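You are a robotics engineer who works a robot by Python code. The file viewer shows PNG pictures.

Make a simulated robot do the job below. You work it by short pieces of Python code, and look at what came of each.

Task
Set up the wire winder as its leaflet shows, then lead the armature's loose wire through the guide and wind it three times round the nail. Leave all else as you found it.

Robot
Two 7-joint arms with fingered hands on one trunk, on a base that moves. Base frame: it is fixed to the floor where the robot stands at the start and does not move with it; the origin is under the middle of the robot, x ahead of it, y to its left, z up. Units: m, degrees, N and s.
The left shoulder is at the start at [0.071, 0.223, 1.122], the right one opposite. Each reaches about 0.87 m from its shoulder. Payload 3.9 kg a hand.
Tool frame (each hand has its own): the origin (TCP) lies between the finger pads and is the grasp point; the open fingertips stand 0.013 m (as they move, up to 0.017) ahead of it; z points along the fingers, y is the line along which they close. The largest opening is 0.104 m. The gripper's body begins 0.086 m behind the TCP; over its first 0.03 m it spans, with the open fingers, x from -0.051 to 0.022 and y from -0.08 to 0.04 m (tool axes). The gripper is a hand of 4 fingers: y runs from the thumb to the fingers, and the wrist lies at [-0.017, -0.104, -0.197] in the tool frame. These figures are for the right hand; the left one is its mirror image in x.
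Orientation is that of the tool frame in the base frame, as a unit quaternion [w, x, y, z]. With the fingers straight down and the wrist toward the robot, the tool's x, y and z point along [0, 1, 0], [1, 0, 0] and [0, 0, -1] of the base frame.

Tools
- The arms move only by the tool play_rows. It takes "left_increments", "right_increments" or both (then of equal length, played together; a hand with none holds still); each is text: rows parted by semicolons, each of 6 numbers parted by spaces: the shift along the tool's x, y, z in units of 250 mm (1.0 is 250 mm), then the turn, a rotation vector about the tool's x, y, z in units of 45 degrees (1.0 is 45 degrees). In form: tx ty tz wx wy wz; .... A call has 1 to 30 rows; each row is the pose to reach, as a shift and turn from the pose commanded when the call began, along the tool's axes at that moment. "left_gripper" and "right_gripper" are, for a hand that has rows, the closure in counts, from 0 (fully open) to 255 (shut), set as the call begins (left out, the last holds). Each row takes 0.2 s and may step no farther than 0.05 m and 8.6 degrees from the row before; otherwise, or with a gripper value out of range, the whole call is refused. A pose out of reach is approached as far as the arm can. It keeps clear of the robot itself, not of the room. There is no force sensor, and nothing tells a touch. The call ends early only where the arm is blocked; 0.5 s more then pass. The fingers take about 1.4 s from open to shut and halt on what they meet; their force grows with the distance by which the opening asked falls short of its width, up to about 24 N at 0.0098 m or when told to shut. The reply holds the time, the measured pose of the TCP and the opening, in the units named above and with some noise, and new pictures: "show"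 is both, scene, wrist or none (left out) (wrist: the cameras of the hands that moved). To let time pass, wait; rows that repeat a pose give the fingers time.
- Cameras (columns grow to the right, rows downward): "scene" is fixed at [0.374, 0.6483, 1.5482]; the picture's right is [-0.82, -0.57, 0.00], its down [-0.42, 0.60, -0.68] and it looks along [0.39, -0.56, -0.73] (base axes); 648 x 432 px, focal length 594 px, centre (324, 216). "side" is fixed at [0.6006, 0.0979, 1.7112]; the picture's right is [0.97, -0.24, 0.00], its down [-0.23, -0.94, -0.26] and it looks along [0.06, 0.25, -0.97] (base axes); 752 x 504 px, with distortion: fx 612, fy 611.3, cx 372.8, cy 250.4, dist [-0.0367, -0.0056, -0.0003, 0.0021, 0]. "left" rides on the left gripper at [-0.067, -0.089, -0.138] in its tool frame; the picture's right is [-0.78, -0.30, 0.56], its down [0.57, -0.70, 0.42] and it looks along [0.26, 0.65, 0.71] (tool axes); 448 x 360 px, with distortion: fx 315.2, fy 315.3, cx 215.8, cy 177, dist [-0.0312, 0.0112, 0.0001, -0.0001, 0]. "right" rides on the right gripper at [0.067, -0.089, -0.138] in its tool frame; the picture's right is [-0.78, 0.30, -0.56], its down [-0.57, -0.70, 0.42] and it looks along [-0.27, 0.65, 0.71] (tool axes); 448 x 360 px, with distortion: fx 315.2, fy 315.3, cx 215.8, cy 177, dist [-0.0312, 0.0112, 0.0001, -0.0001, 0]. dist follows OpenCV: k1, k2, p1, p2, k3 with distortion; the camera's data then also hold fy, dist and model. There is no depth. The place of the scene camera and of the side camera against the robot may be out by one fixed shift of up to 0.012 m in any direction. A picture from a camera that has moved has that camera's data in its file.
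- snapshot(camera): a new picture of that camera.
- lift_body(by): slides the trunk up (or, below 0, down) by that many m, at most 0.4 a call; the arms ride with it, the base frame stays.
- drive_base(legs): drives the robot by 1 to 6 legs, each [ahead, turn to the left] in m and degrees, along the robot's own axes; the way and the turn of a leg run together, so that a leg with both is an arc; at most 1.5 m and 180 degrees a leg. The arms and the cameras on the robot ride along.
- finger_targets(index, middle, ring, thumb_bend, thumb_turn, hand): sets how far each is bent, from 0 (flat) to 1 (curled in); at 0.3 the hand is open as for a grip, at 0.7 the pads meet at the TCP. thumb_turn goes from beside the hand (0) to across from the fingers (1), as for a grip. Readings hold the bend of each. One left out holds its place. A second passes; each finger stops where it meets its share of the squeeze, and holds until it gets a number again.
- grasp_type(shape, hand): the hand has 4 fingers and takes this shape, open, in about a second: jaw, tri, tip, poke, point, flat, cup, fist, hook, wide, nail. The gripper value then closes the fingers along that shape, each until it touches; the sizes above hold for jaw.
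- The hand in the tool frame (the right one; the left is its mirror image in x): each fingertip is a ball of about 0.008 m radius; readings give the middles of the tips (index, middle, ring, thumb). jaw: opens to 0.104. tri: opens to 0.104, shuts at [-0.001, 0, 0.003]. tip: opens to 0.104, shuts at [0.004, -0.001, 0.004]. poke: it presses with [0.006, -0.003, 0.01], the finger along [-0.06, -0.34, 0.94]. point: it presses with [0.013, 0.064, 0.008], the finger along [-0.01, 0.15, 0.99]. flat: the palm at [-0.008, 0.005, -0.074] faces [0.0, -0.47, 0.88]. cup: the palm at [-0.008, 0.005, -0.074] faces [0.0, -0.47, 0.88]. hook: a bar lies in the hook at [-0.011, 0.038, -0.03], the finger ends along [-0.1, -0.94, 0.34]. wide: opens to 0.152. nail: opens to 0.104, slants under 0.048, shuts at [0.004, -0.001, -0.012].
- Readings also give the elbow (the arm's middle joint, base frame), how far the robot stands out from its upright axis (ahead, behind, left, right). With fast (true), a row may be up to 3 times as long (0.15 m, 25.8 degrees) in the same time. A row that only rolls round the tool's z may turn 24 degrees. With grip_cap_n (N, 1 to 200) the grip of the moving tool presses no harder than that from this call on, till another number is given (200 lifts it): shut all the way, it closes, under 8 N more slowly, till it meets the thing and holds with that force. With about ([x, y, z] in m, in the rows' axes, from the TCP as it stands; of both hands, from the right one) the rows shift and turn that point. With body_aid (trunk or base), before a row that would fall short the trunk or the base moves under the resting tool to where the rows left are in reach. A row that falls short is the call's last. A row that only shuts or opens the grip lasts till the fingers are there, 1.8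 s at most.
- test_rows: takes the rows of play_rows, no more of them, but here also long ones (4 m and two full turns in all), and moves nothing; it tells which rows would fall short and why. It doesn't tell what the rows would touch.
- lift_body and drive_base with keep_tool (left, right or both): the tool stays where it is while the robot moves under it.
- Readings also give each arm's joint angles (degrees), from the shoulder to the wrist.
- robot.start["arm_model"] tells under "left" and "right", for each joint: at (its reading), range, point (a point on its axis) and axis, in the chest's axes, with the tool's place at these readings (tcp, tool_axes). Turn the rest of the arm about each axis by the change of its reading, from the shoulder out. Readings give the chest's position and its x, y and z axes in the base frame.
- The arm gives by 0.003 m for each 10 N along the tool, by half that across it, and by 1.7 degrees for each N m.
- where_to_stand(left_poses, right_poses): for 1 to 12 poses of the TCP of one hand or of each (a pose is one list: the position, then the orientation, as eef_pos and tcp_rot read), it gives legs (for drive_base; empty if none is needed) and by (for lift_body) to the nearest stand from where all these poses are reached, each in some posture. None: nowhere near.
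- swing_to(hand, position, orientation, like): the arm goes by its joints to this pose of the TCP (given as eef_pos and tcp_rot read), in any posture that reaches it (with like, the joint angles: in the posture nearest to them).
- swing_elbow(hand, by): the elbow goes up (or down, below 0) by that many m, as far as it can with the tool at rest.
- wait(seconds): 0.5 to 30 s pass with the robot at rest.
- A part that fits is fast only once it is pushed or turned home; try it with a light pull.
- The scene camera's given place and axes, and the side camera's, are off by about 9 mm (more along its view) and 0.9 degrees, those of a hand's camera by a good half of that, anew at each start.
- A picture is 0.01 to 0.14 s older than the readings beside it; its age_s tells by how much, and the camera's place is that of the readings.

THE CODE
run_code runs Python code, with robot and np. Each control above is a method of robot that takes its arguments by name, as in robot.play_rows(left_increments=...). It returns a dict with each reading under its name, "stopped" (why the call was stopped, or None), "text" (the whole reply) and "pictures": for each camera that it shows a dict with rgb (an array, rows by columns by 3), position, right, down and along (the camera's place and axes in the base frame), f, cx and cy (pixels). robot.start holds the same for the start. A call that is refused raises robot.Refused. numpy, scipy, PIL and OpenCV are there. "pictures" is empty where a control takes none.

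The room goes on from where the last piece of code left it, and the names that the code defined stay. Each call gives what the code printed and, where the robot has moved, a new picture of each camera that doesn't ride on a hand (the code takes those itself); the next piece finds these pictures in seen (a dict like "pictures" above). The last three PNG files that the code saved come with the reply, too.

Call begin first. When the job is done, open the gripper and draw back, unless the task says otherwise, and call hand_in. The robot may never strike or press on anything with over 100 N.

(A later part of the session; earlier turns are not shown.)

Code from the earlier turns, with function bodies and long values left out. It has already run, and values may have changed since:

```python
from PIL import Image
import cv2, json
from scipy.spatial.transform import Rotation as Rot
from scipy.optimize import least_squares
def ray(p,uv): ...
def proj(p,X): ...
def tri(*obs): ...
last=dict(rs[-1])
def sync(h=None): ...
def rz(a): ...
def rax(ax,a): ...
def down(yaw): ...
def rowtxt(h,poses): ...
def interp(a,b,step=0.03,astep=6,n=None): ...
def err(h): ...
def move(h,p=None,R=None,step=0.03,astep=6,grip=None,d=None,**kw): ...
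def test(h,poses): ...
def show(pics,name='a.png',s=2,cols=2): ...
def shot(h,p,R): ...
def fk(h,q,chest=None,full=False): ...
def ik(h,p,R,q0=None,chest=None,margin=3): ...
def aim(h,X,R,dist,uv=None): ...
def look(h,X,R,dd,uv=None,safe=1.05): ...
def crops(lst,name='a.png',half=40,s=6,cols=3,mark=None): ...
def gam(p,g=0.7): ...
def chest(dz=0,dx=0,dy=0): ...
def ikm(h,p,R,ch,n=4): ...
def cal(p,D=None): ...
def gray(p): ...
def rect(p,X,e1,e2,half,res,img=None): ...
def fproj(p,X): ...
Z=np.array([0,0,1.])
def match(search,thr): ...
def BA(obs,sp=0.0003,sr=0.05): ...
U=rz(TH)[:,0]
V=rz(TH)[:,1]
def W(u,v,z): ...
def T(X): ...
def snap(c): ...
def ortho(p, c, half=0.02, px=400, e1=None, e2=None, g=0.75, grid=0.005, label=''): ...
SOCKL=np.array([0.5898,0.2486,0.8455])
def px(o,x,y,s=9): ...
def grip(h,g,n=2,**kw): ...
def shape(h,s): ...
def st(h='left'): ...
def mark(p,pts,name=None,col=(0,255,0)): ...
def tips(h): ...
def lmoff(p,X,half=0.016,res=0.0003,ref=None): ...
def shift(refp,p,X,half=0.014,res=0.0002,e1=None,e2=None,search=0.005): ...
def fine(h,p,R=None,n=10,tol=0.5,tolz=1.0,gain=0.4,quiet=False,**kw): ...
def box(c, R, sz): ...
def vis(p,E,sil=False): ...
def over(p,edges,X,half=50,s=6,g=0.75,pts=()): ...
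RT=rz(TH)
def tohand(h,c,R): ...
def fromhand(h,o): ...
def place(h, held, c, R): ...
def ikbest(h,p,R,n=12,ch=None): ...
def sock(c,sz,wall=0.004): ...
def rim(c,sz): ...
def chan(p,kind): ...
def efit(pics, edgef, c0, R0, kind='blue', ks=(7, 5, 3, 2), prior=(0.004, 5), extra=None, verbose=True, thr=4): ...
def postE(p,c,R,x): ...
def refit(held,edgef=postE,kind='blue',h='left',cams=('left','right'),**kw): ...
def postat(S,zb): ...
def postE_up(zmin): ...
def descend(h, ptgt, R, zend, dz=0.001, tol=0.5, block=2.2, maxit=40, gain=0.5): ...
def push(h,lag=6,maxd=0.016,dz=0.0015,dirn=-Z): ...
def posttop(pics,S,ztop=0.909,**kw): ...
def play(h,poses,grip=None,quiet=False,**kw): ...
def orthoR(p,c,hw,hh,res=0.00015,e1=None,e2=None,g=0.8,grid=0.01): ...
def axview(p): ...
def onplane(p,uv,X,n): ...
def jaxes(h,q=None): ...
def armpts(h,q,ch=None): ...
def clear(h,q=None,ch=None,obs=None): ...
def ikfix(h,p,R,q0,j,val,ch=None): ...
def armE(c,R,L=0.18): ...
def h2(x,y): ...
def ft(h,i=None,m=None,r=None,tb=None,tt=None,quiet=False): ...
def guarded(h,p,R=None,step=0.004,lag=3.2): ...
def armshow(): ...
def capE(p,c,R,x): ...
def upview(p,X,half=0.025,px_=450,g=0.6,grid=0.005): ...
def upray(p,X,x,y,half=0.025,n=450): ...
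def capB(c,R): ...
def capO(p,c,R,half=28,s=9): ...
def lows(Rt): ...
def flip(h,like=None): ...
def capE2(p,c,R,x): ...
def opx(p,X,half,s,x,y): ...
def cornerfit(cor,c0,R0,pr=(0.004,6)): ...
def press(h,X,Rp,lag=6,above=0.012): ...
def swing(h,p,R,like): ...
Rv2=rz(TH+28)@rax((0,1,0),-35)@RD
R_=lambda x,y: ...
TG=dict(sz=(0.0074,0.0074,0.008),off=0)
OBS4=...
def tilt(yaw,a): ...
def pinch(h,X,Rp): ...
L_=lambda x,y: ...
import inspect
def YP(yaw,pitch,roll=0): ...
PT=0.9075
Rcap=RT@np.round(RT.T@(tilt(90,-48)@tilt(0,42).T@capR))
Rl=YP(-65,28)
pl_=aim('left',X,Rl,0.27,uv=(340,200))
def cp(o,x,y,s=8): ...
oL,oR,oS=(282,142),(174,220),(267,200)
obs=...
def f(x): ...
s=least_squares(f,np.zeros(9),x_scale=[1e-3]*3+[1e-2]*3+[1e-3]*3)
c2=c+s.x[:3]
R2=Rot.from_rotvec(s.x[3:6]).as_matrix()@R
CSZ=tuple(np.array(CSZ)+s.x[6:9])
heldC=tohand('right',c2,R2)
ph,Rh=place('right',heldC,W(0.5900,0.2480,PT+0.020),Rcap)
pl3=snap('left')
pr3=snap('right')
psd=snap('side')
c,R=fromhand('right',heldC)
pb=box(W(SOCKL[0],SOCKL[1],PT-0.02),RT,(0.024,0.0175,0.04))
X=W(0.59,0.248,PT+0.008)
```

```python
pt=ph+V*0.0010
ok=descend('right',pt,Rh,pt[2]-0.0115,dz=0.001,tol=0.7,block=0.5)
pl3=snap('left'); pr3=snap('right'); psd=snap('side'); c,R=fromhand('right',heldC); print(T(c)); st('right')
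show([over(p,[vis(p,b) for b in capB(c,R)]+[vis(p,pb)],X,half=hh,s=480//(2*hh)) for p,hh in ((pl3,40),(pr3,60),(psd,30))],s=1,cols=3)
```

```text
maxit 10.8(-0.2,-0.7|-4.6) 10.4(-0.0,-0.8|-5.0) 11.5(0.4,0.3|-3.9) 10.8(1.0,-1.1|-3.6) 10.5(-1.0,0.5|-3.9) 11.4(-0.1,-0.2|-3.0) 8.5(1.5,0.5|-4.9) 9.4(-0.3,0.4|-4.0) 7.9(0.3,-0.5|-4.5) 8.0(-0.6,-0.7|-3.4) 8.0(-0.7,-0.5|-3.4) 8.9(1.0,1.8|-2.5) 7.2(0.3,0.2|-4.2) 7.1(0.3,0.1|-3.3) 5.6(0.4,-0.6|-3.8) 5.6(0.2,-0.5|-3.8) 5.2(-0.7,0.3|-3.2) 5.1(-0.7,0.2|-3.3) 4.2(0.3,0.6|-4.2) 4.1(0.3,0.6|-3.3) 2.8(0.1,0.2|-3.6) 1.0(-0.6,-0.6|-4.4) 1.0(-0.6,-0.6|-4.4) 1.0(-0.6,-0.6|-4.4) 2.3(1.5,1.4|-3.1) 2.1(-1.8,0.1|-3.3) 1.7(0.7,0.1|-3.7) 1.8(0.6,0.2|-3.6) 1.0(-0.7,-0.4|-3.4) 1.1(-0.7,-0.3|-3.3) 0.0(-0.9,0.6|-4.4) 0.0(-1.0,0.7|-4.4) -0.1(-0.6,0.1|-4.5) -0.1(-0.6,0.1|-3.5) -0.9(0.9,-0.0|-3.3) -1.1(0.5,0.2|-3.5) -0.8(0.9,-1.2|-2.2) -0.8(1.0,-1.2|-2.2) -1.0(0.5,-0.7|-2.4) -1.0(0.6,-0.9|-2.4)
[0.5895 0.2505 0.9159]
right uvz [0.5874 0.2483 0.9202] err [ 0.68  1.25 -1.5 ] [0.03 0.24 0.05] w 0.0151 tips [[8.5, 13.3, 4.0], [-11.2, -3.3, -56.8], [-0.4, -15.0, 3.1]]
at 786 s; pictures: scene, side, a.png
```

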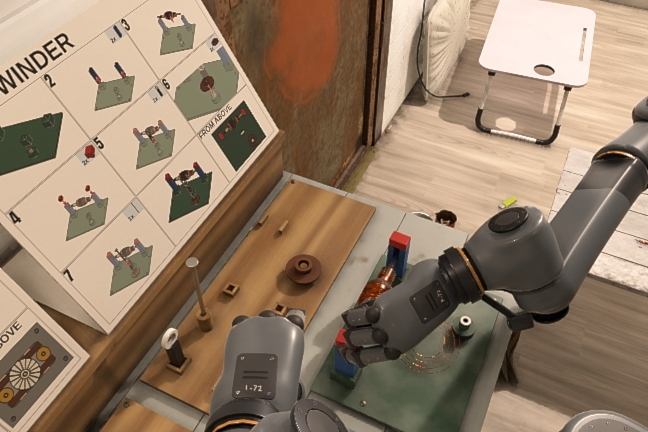

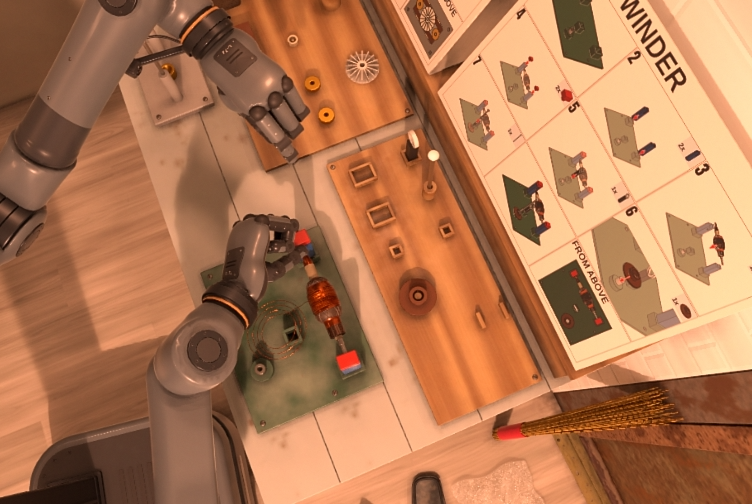

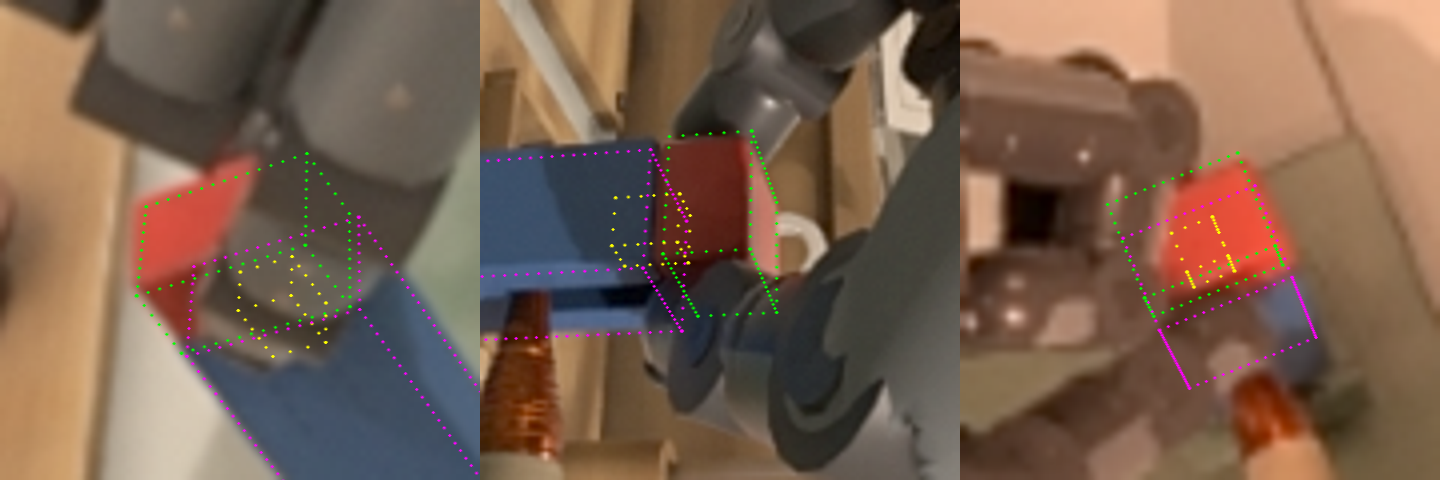

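```python
move('right',d=-Z*0.001-V*0.0005,quiet=True); st('right')
move('right',d=Z*0.0015,quiet=True); st('right')
for g in (215,205,195,175): grip('right',g,grip_cap_n=5)
pl3=snap('left'); pr3=snap('right'); psd=snap('side'); c,R=W(0.59,0.248,PT+0.0062),Rcap; st('right')
show([over(p,[vis(p,b) for b in capB(c,R)]+[vis(p,pb)],X,half=hh,s=480//(2*hh)) for p,hh in ((pl3,40),(pr3,60),(psd,30))],s=1,cols=3)
```

```text
right uvz [0.5873 0.2479 0.92  ] err [ 0.63  1.36 -0.7 ] [0.01 0.14 0.03] w 0.0151 tips [[8.5, 13.3, 4.0], [-11.2, -3.3, -56.8], [-0.4, -15.0, 3.1]]
right uvz [0.5871 0.2482 0.9202] err [ 0.36  1.6  -2.  ] [0.03 0.24 0.05] w 0.0151 tips [[8.5, 13.3, 4.0], [-11.2, -3.3, -56.8], [-0.4, -15.0, 3.1]]
right uvz [0.5875 0.2468 0.9193] err [ 0.76  0.23 -2.9 ] [-0.16  0.19 -0.16] w 0.0337 tips [[8.8, 23.1, 3.6], [-11.2, -3.4, -45.7], [0.7, -24.7, 3.6]]
at 790 s; pictures: scene, side, a.png
```

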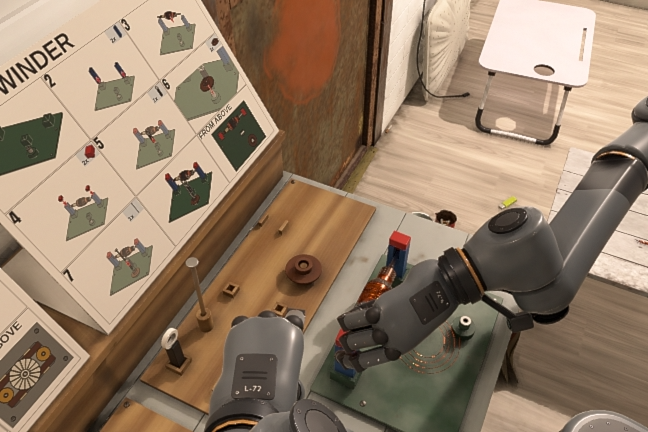

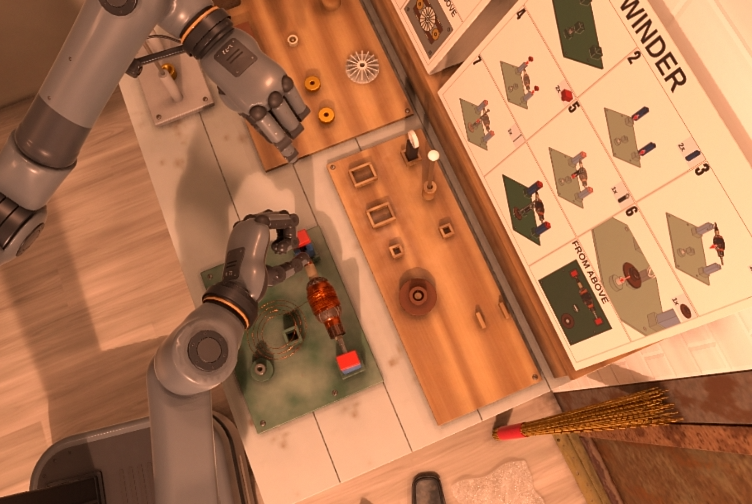

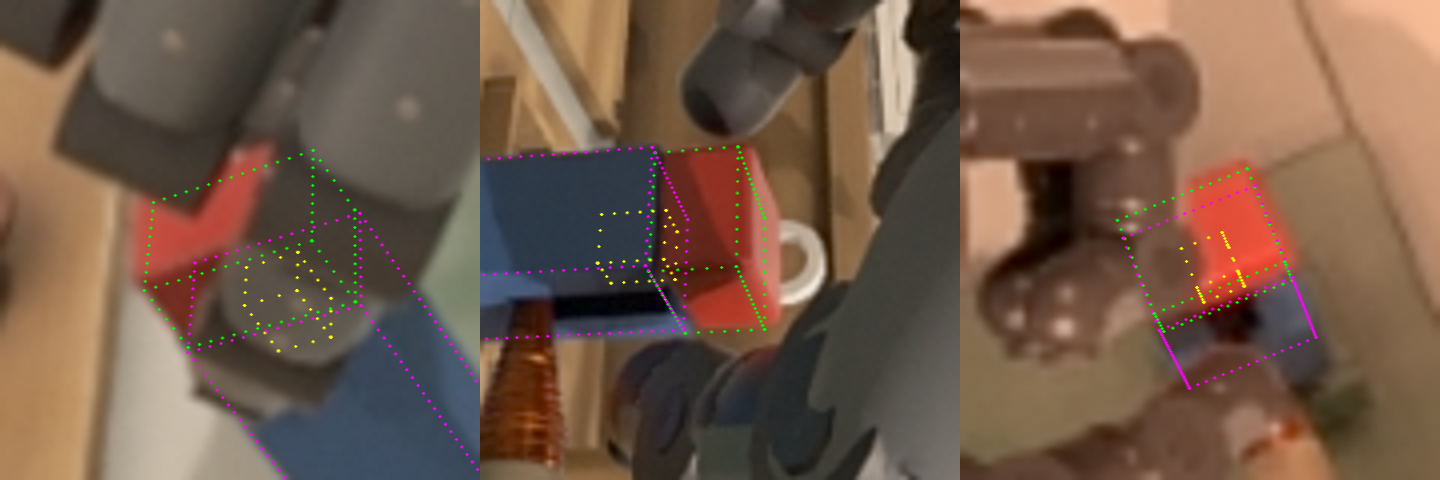

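```python
move('right',d=Z*0.02-U*0.008,step=0.005); move('right',d=Z*0.05-U*0.02-V*0.03,step=0.02)
pl4=snap('left')
pv=aim('right',W(0.54,0.16,0.85),Rv2,0.28); print(T(pv))
move('right',W(0.52,0.08,1.0),Rv2); move('right',pv+Z*0.02,Rv2)
pr4=snap('right'); pl5=snap('left')
show([pl5,pr4],s=2)
show([over(p,[vis(p,b) for b in capB(c,R)[:1]]+[vis(p,pb)],X,half=hh,s=480//(2*hh)) for p,hh in ((pl5,40),(pr4,30))],'b.png',s=1,cols=3)
```

```text
right uvz [0.5791 0.2485 0.9394] err mm [ 0.4  1.9 -2.8] deg [-0.2  0.2 -0.1] w 0.0335
right uvz [0.5585 0.2185 0.9885] err mm [-0.2  1.9 -3.7] deg [-0.   0.2  0.2] w 0.0335
[0.4799 0.056  0.9023]
right uvz [0.5209 0.0807 0.9977] err mm [ 0.9  0.7 -2.3] deg [-0.2  0.4 -0.1] w 0.0335
right uvz [0.4808 0.058  0.9211] err mm [ 1.   2.  -1.2] deg [-0.3  0.4 -0.3] w 0.0335
at 797 s; pictures: scene, side, a.png, b.png
```

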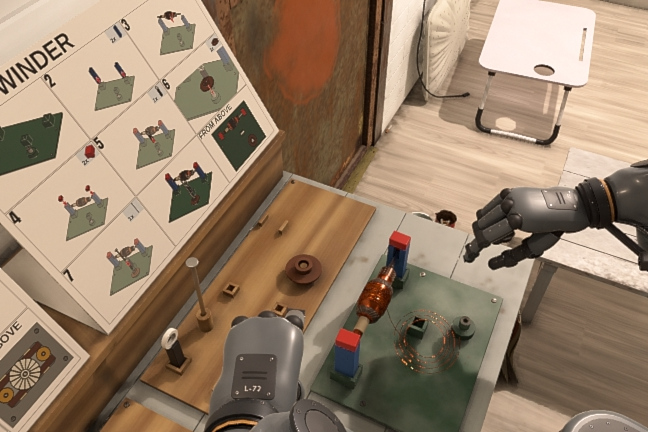

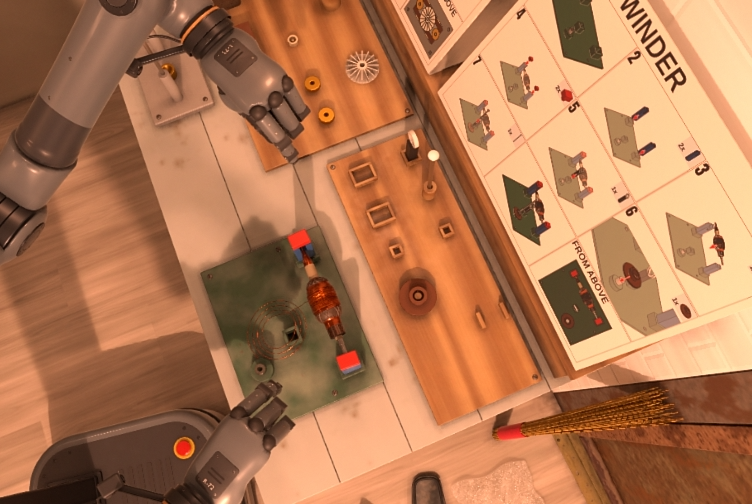

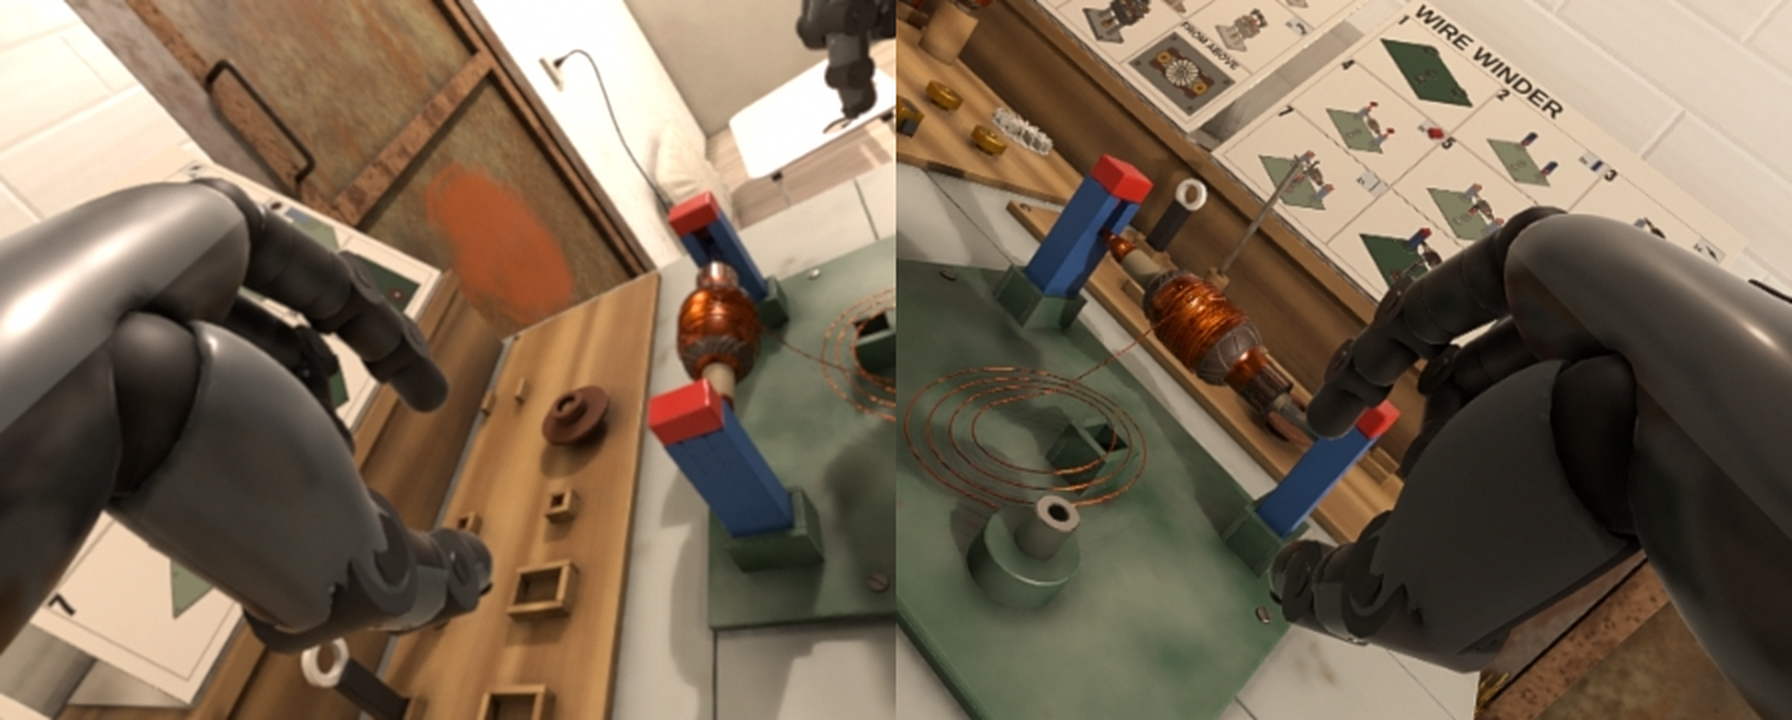

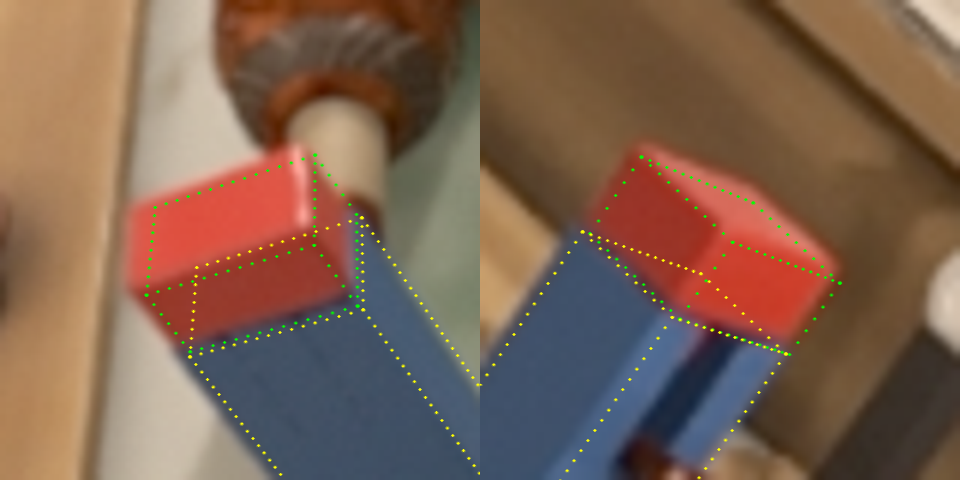

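```python
Xc=W(0.515,0.16,0.85)
Rl=YP(-25,30); pl_=aim('left',Xc,Rl,0.25,uv=(340,190)); print(T(pl_)); q,e=ik('left',pl_,Rl); print(q.round(0),e,clear('left',q,obs=OBS4))
move('left',W(0.56,0.33,1.0),YP(-45,30)); 
move('left',pl_,Rl); print(last['left_joint angles'])
pl5=snap('left'); pr4=snap('right'); psc=snap('scene'); psd=snap('side')
crops([(gam(pl5,0.8),Xc),(gam(pr4,0.8),Xc)],half=90,s=5,cols=2)
crops([(psc,Xc),(psd,Xc)],name='b.png',half=55,s=8,cols=2)
```

```text
[0.4854 0.2513 0.9084]
[-43.  56.  10. 141.  32. -21.  20.] 0.0029216943957037396 0.1459438884135083
left uvz [0.5597 0.3316 0.9999] err mm [-0.3  1.6 -0.1] deg [-0.1  0.1  0.3] w 0.0387
left uvz [0.4859 0.2514 0.9087] err mm [0.5 0.1 0.3] deg [-0.  -0.3  0.1] w 0.0387
[-34.0, 30.9, 13.5, 143.8, 47.6, -42.2, -9.7]
crop origin 249 96; crop origin -8 113; 
crop origin 370 279; crop origin 222 273;
at 800 s; pictures: scene, side, a.png, b.png
```

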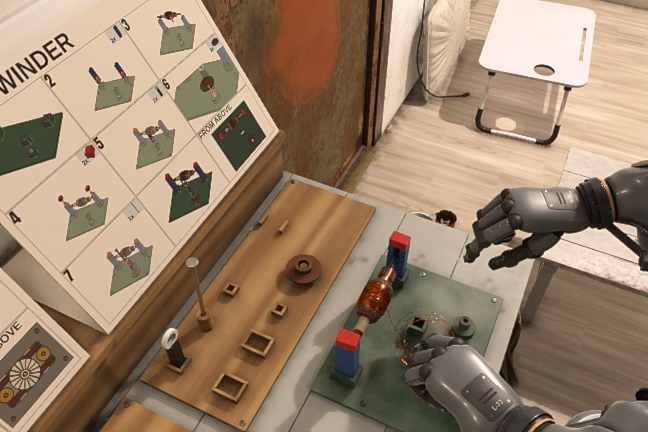

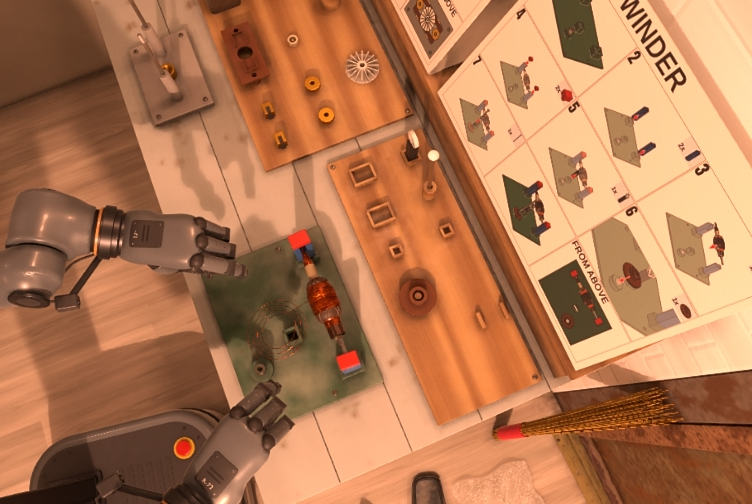

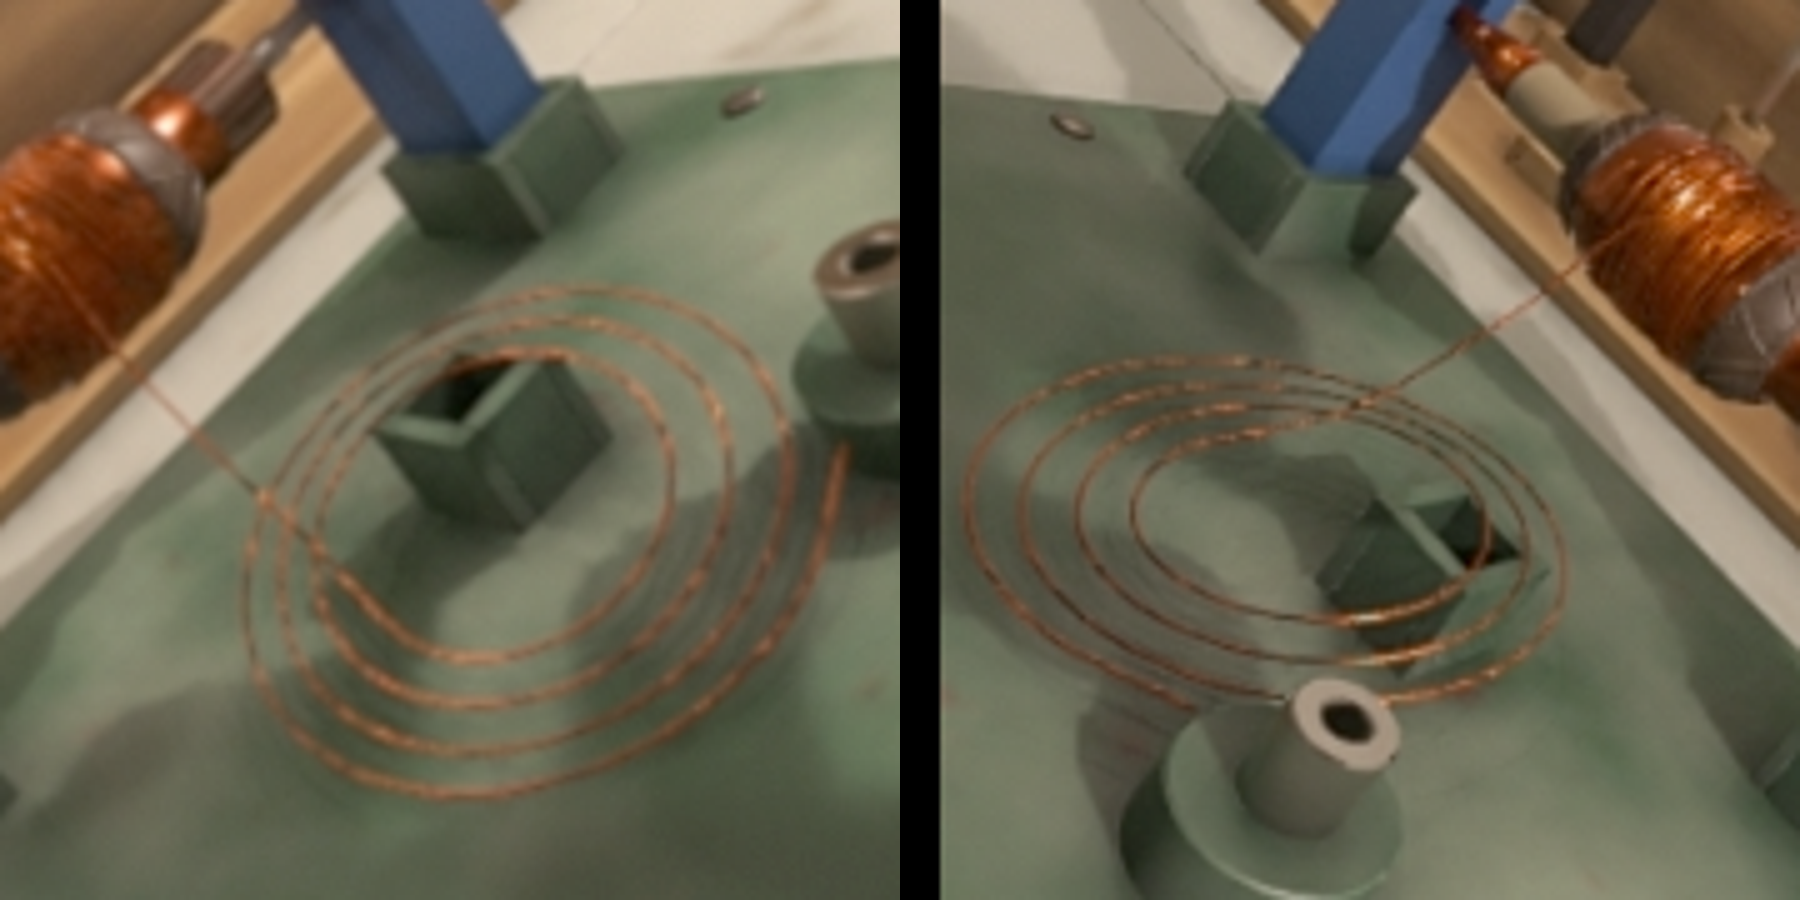

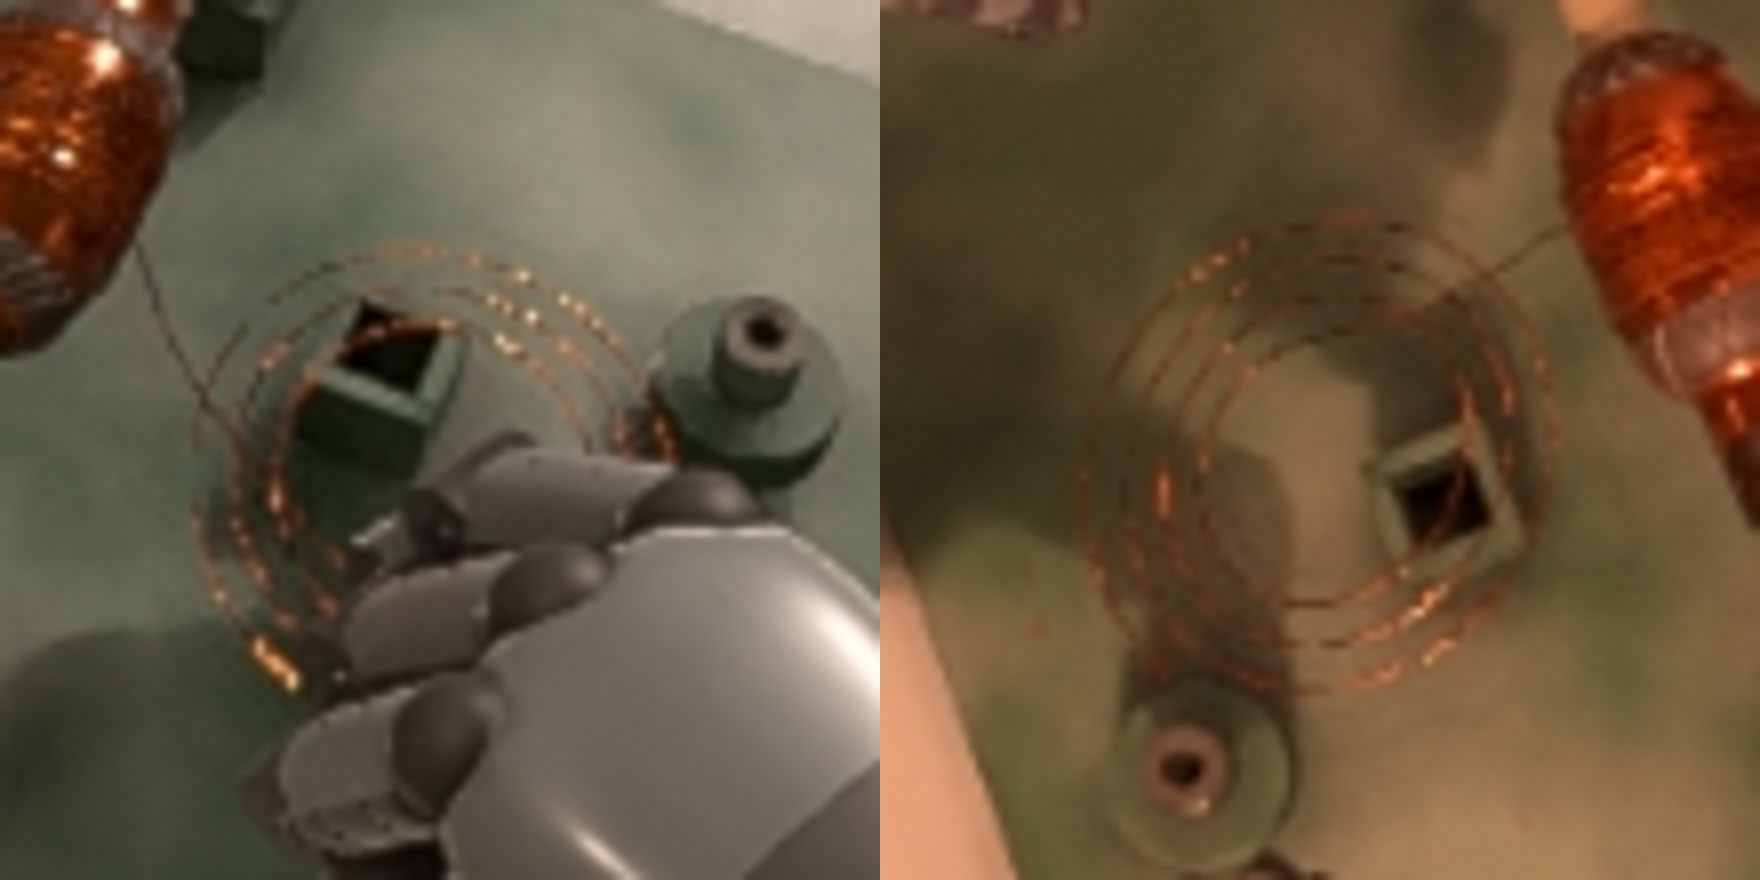

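```python
from scipy.ndimage import gaussian_filter, grey_opening, map_coordinates
from scipy.interpolate import splprep, splev
def ridge(p,k=5):
    a=np.asarray(p['rgb'],float); a=gaussian_filter(a,(0.5,0.5,0))
    cr=(a[...,0]-a[...,1])/(a[...,0]+a[...,1]+20)*255
    return cr-grey_opening(cr,size=(k,k))
def resamp(P,ds=0.004):
    P=np.array(P); s=np.r_[0,np.cumsum(np.linalg.norm(np.diff(P,axis=0),axis=1))]; n=max(3,int(round(s[-1]/ds))+1); t=np.linspace(0,s[-1],n)
    return np.stack([np.interp(t,s,P[:,i]) for i in range(3)],1)
def smooth_curve(P,n=200):
    P=np.array(P); tck,u=splprep(P.T,s=0,k=min(3,len(P)-1)); return np.array(splev(np.linspace(0,1,n),tck)).T
def wlen(P): return np.linalg.norm(np.diff(P,axis=0),axis=1).sum()
def wover(p,P,X,half=90,s=5,g=0.8,col=(0,255,255),pts=()):
    c=proj(p,X) if len(X)==3 else np.array(X); x0,y0=int(round(c[0]))-half,int(round(c[1]))-half
    im=np.array(Image.fromarray(gam(p,g)['rgb']).crop((x0,y0,x0+2*half,y0+2*half)).resize((int(2*half*s),int(2*half*s)),Image.BICUBIC))
    if P is not None and len(P):
        for q in (fproj(p,np.array(P))-[x0,y0]+.5)*s:
            if np.all(np.abs(q)<1e4): cv2.circle(im,(int(q[0]*16),int(q[1]*16)),20,col,-1,cv2.LINE_AA,4)
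    for X in pts:
        q=(proj(p,X)-[x0,y0]+.5)*s; cv2.drawMarker(im,(int(q[0]),int(q[1])),(255,255,0),cv2.MARKER_CROSS,11)
    print('origin',(x0,y0),'s',s,end='; ')
    return im
oL,oR=(249,96),(-8,113)
A0=tri((pl5,cp(oL,35,262,5)),(pr4,cp(oR,740,212,5))); E0=tri((pl5,cp(oL,845,445,5)),(pr4,cp(oR,292,707,5)))
print(A0,E0)
show([np.clip(np.repeat(ridge(p)[...,None],3,2)*10,0,255) for p in (pl5,pr4)],s=2)
```

```text
(array([0.541 , 0.2533, 0.8944]), [3.6, 3.3]) (array([0.4501, 0.2019, 0.8345]), [1.2, 1.2])
at 800 s; pictures: a.png
```

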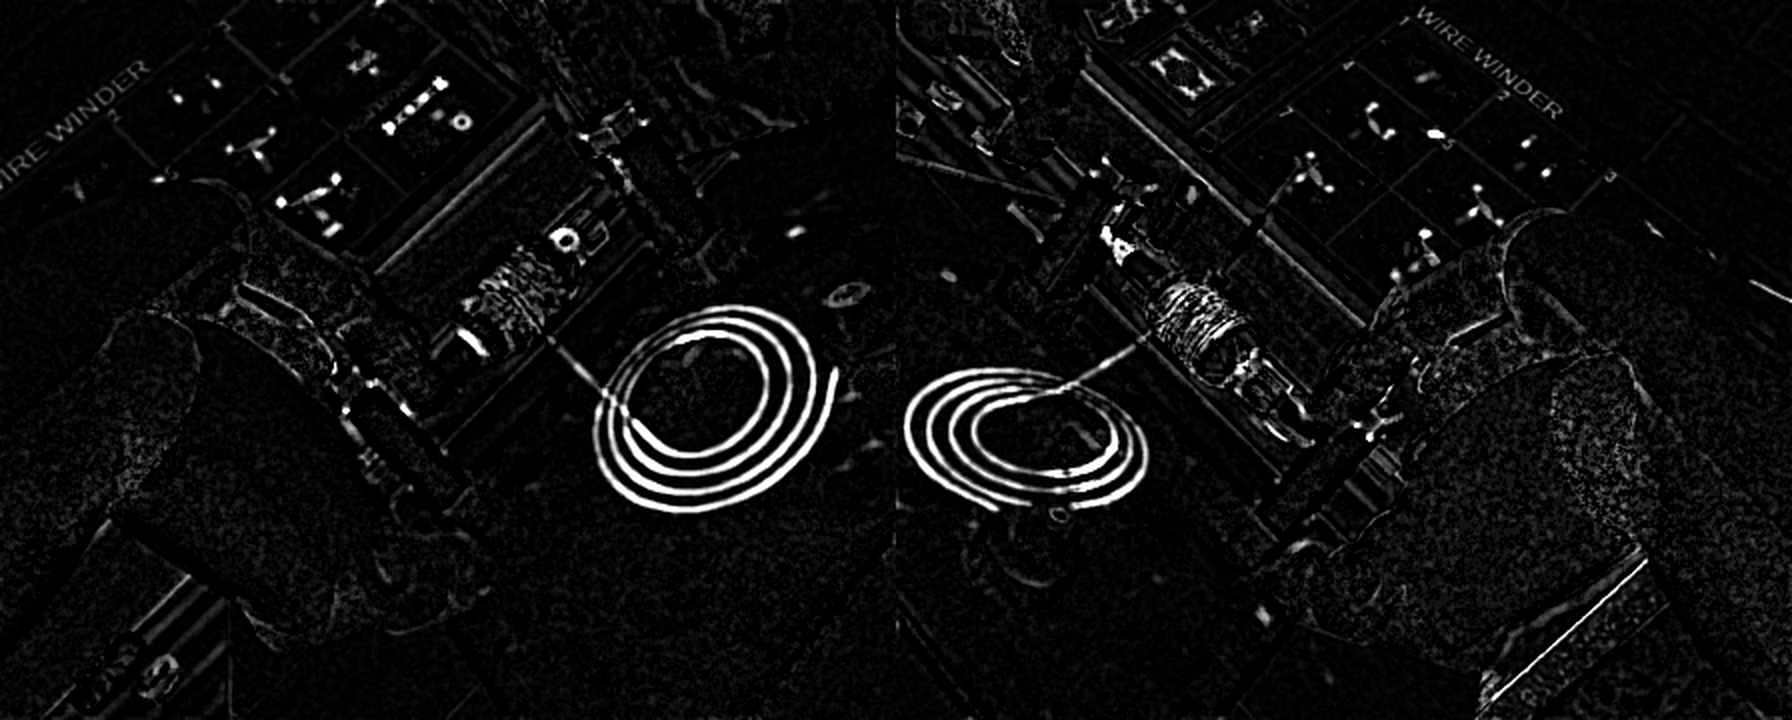

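```python
clk=[(340,575),(400,632),(470,660),(560,645),(630,590),(670,500),(655,420),(600,368),(530,352),(450,370),(380,425),(330,500),(315,580),(345,650),(410,692),(490,705),(580,688),(660,628),(718,540),(728,450),(695,375),(630,330),(560,319),(480,335),(390,390),(320,460),(282,560),(295,650),(350,718),(440,750),(540,746),(640,703),(730,625),(782,520),(782,430),(740,350),(670,302),(590,287),(500,300),(420,338),(340,405),(275,490),(245,590),(265,690),(330,760),(430,795),(540,790),(650,745),(750,665),(812,565),(845,445)]
uvs=smooth_curve([cp(oL,x,y,5) for x,y in clk],300)
rays=np.array([ray(pl5,u)[1] if isinstance(ray(pl5,u),tuple) else ray(pl5,u) for u in uvs]); o=np.array(pl5['position'])
def samp(im,uv): return map_coordinates(im,[uv[:,1],uv[:,0]],order=1,mode='constant')
RR={k:np.clip(ridge(p),0,20) for k,p in dict(r=pr4,d=psd,c=psc).items()}
best=[]
for z0 in np.arange(0.834,0.856,0.001):
  for a in np.arange(-0.1,0.5,0.03):
    for b in np.arange(-0.4,0.3,0.03):
        n=Z-a*U-b*V; c0=W(0.515,0.16,z0); t=((c0-o)@n)/(rays@n); P=o+rays*t[:,None]
        best.append((samp(RR['r'],fproj(pr4,P)).mean()+samp(RR['d'],fproj(psd,P)).mean(),z0,a,b))
best.sort(reverse=True); print(best[:4])
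_,z0,a,b=best[0]; n=Z-a*U-b*V; c0=W(0.515,0.16,z0); P0=o+rays*(((c0-o)@n)/(rays@n))[:,None]
def snake(P,pics,sig=(1.5,1.0,0.7),wb=0.5,ds=0.004,fix=(),wp=0.05,iters=6,masks=None):
    P=resamp(P,ds); RI=[ridge(p) for p in pics]
    for k in (3,2.5,2,2,1.5,1.5)[:iters]:
        N=len(P); Tn=np.gradient(P,axis=0); Tn/=np.linalg.norm(Tn,axis=1)[:,None]
        rows=[];rhs=[]
        A=np.zeros((3*N,3*N));B=np.zeros(3*N)
        for p,ri in zip(pics,RI):
            uv=fproj(p,P); J=np.stack([(fproj(p,P+np.eye(3)[j]*1e-3)-uv) for j in range(3)],2) # px per mm
            t2=np.einsum('nij,nj->ni',J,Tn); L=np.linalg.norm(t2,axis=1); n2=np.stack([-t2[:,1],t2[:,0]],1)/(L[:,None]+1e-9)
            s=np.arange(-k,k+.01,0.25); t2n=t2/(L[:,None]+1e-9)
            pr=np.stack([sum(samp(ri,uv+n2*x+t2n*w) for w in(-1,0,1))/3 for x in s],1); i=pr.argmax(1); m=pr.max(1)
            for j in range(N):
                if m[j]<4 or i[j] in(0,len(s)-1): continue
                y0,y1,y2=pr[j,i[j]-1:i[j]+2]; d=s[i[j]]+0.25*0.5*(y0-y2)/(y0-2*y1+y2-1e-9)
                g=n2[j]@J[j]; w=min(m[j],12)/12/(1+(d/1.2)**2)/0.25
                A[3*j:3*j+3,3*j:3*j+3]+=w*np.outer(g,g); B[3*j:3*j+3]+=w*g*d
        D=np.diff(np.eye(N),3,axis=0); K=np.kron(D.T@D,np.eye(3))*wb*20; x0=P.ravel()*1000
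        for j in range(N): A[3*j:3*j+3,3*j:3*j+3]+=wp*np.eye(3)+0.5*np.outer(Tn[j],Tn[j])
        P=P+np.linalg.solve(A+K,B-K@x0).reshape(N,3)/1000
    return P
lead=np.linspace(A0[0],P0[0],12)[:-1]
WP=snake(np.r_[lead,P0],[pl5,pr4,psd]); print(wlen(WP)); print(np.array([T(x) for x in WP[::-1][:45:2]]))
show([wover(pl5,WP,Xc),wover(pr4,WP,Xc)],s=1)
```

```text
[(np.float64(16.674577525300503), np.float64(0.837), np.float64(0.13999999999999999), np.float64(-0.21999999999999986)), (np.float64(16.66684566360777), np.float64(0.837), np.float64(0.17), np.float64(-0.21999999999999986)), (np.float64(16.5841971053867), np.float64(0.838), np.float64(0.13999999999999999), np.float64(-0.2499999999999999)), (np.float64(16.48160124628703), np.float64(0.838), np.float64(0.31999999999999995), np.float64(-0.18999999999999984))]
0.8479578557199035
[[0.4721 0.1361 0.8391]
 [0.4696 0.1438 0.8369]
 [0.4681 0.1513 0.8341]
 [0.4677 0.1589 0.8316]
 [0.4685 0.1668 0.83  ]
 [0.4705 0.1745 0.8289]
 [0.4742 0.1815 0.8279]
 [0.4793 0.1878 0.8272]
 [0.4854 0.1932 0.8267]
 [0.4922 0.1976 0.8266]
 [0.4995 0.2008 0.8269]
 [0.5072 0.2028 0.8276]
 [0.5149 0.2035 0.8285]
 [0.5226 0.2029 0.8296]
 [0.5302 0.201  0.831 ]
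 [0.5376 0.198  0.8326]
 [0.5445 0.1938 0.8341]
 [0.5506 0.1885 0.8355]
 [0.555  0.1824 0.8372]
 [0.5571 0.1757 0.8394]
 [0.557  0.1687 0.8423]
 [0.5557 0.1613 0.8447]
 [0.5541 0.1536 0.8462]]
origin (249, 96) s 5; origin (-8, 113) s 5;
at 800 s; pictures: a.png
```

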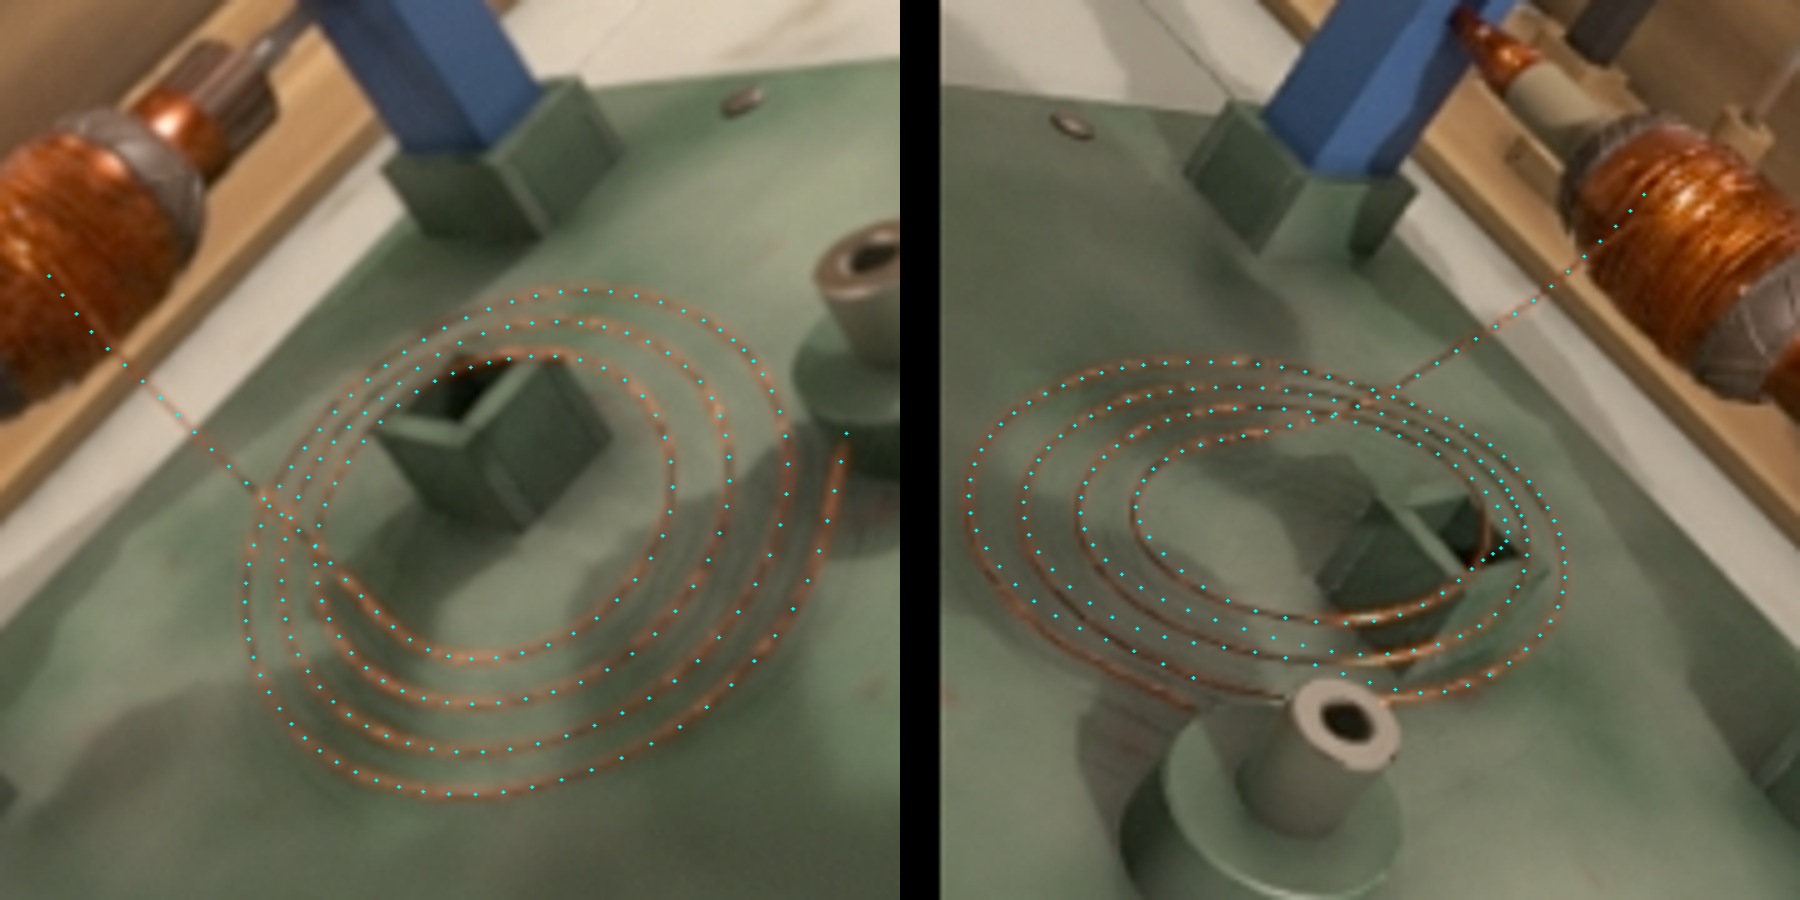

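```python
z0,a,b=0.838,0.30,-0.2; n=Z-a*U-b*V; c0=W(0.515,0.16,z0); P0=o+rays*(((c0-o)@n)/(rays@n))[:,None]; P0[:,2]=np.maximum(P0[:,2],0.8245)
lead=np.linspace(A0[0],P0[0],12)[:-1]
WP=snake(np.r_[lead,P0],[pl5,pr4,psd]); print(wlen(WP)); print(np.array([T(x) for x in WP[::-1][:80:3]]).round(4)); print(np.array([T(x) for x in WP[:40:3]]).round(4))
show([wover(pl5,WP,Xc),wover(pr4,WP,Xc)],s=1)
```

```text
0.8196258209996861
[[0.4775 0.1324 0.8328]
 [0.4753 0.1438 0.8283]
 [0.4739 0.155  0.8249]
 [0.4733 0.1672 0.8252]
 [0.4744 0.1795 0.8271]
 [0.4811 0.1896 0.8271]
 [0.4917 0.1973 0.8265]
 [0.5035 0.202  0.8272]
 [0.5155 0.2035 0.8286]
 [0.5276 0.2018 0.8303]
 [0.5383 0.1971 0.8336]
 [0.5456 0.1893 0.8391]
 [0.5489 0.1793 0.8445]
 [0.5487 0.1683 0.8489]
 [0.5466 0.1564 0.8514]
 [0.5443 0.1438 0.8512]
 [0.5416 0.1325 0.8491]
 [0.5336 0.1244 0.8474]
 [0.5218 0.1198 0.8454]
 [0.5094 0.1192 0.8422]
 [0.498  0.1226 0.8386]
 [0.4889 0.1293 0.8351]
 [0.483  0.1385 0.8312]
 [0.4809 0.1493 0.8266]
 [0.4809 0.1613 0.8241]
 [0.4816 0.1735 0.8256]
 [0.4854 0.1836 0.827 ]]
[[0.5696 0.1734 0.8953]
 [0.5682 0.1741 0.8827]
 [0.5632 0.1742 0.8715]
 [0.5564 0.1749 0.8613]
 [0.5485 0.1759 0.8518]
 [0.5398 0.1768 0.8432]
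 [0.5295 0.1795 0.8365]
 [0.5179 0.182  0.8321]
 [0.506  0.1808 0.8307]
 [0.4957 0.1745 0.831 ]
 [0.4909 0.1645 0.8311]
 [0.4923 0.1525 0.8323]
 [0.4976 0.1416 0.8365]
 [0.5063 0.1348 0.8407]]
origin (249, 96) s 5; origin (-8, 113) s 5;
at 800 s; pictures: a.png
```

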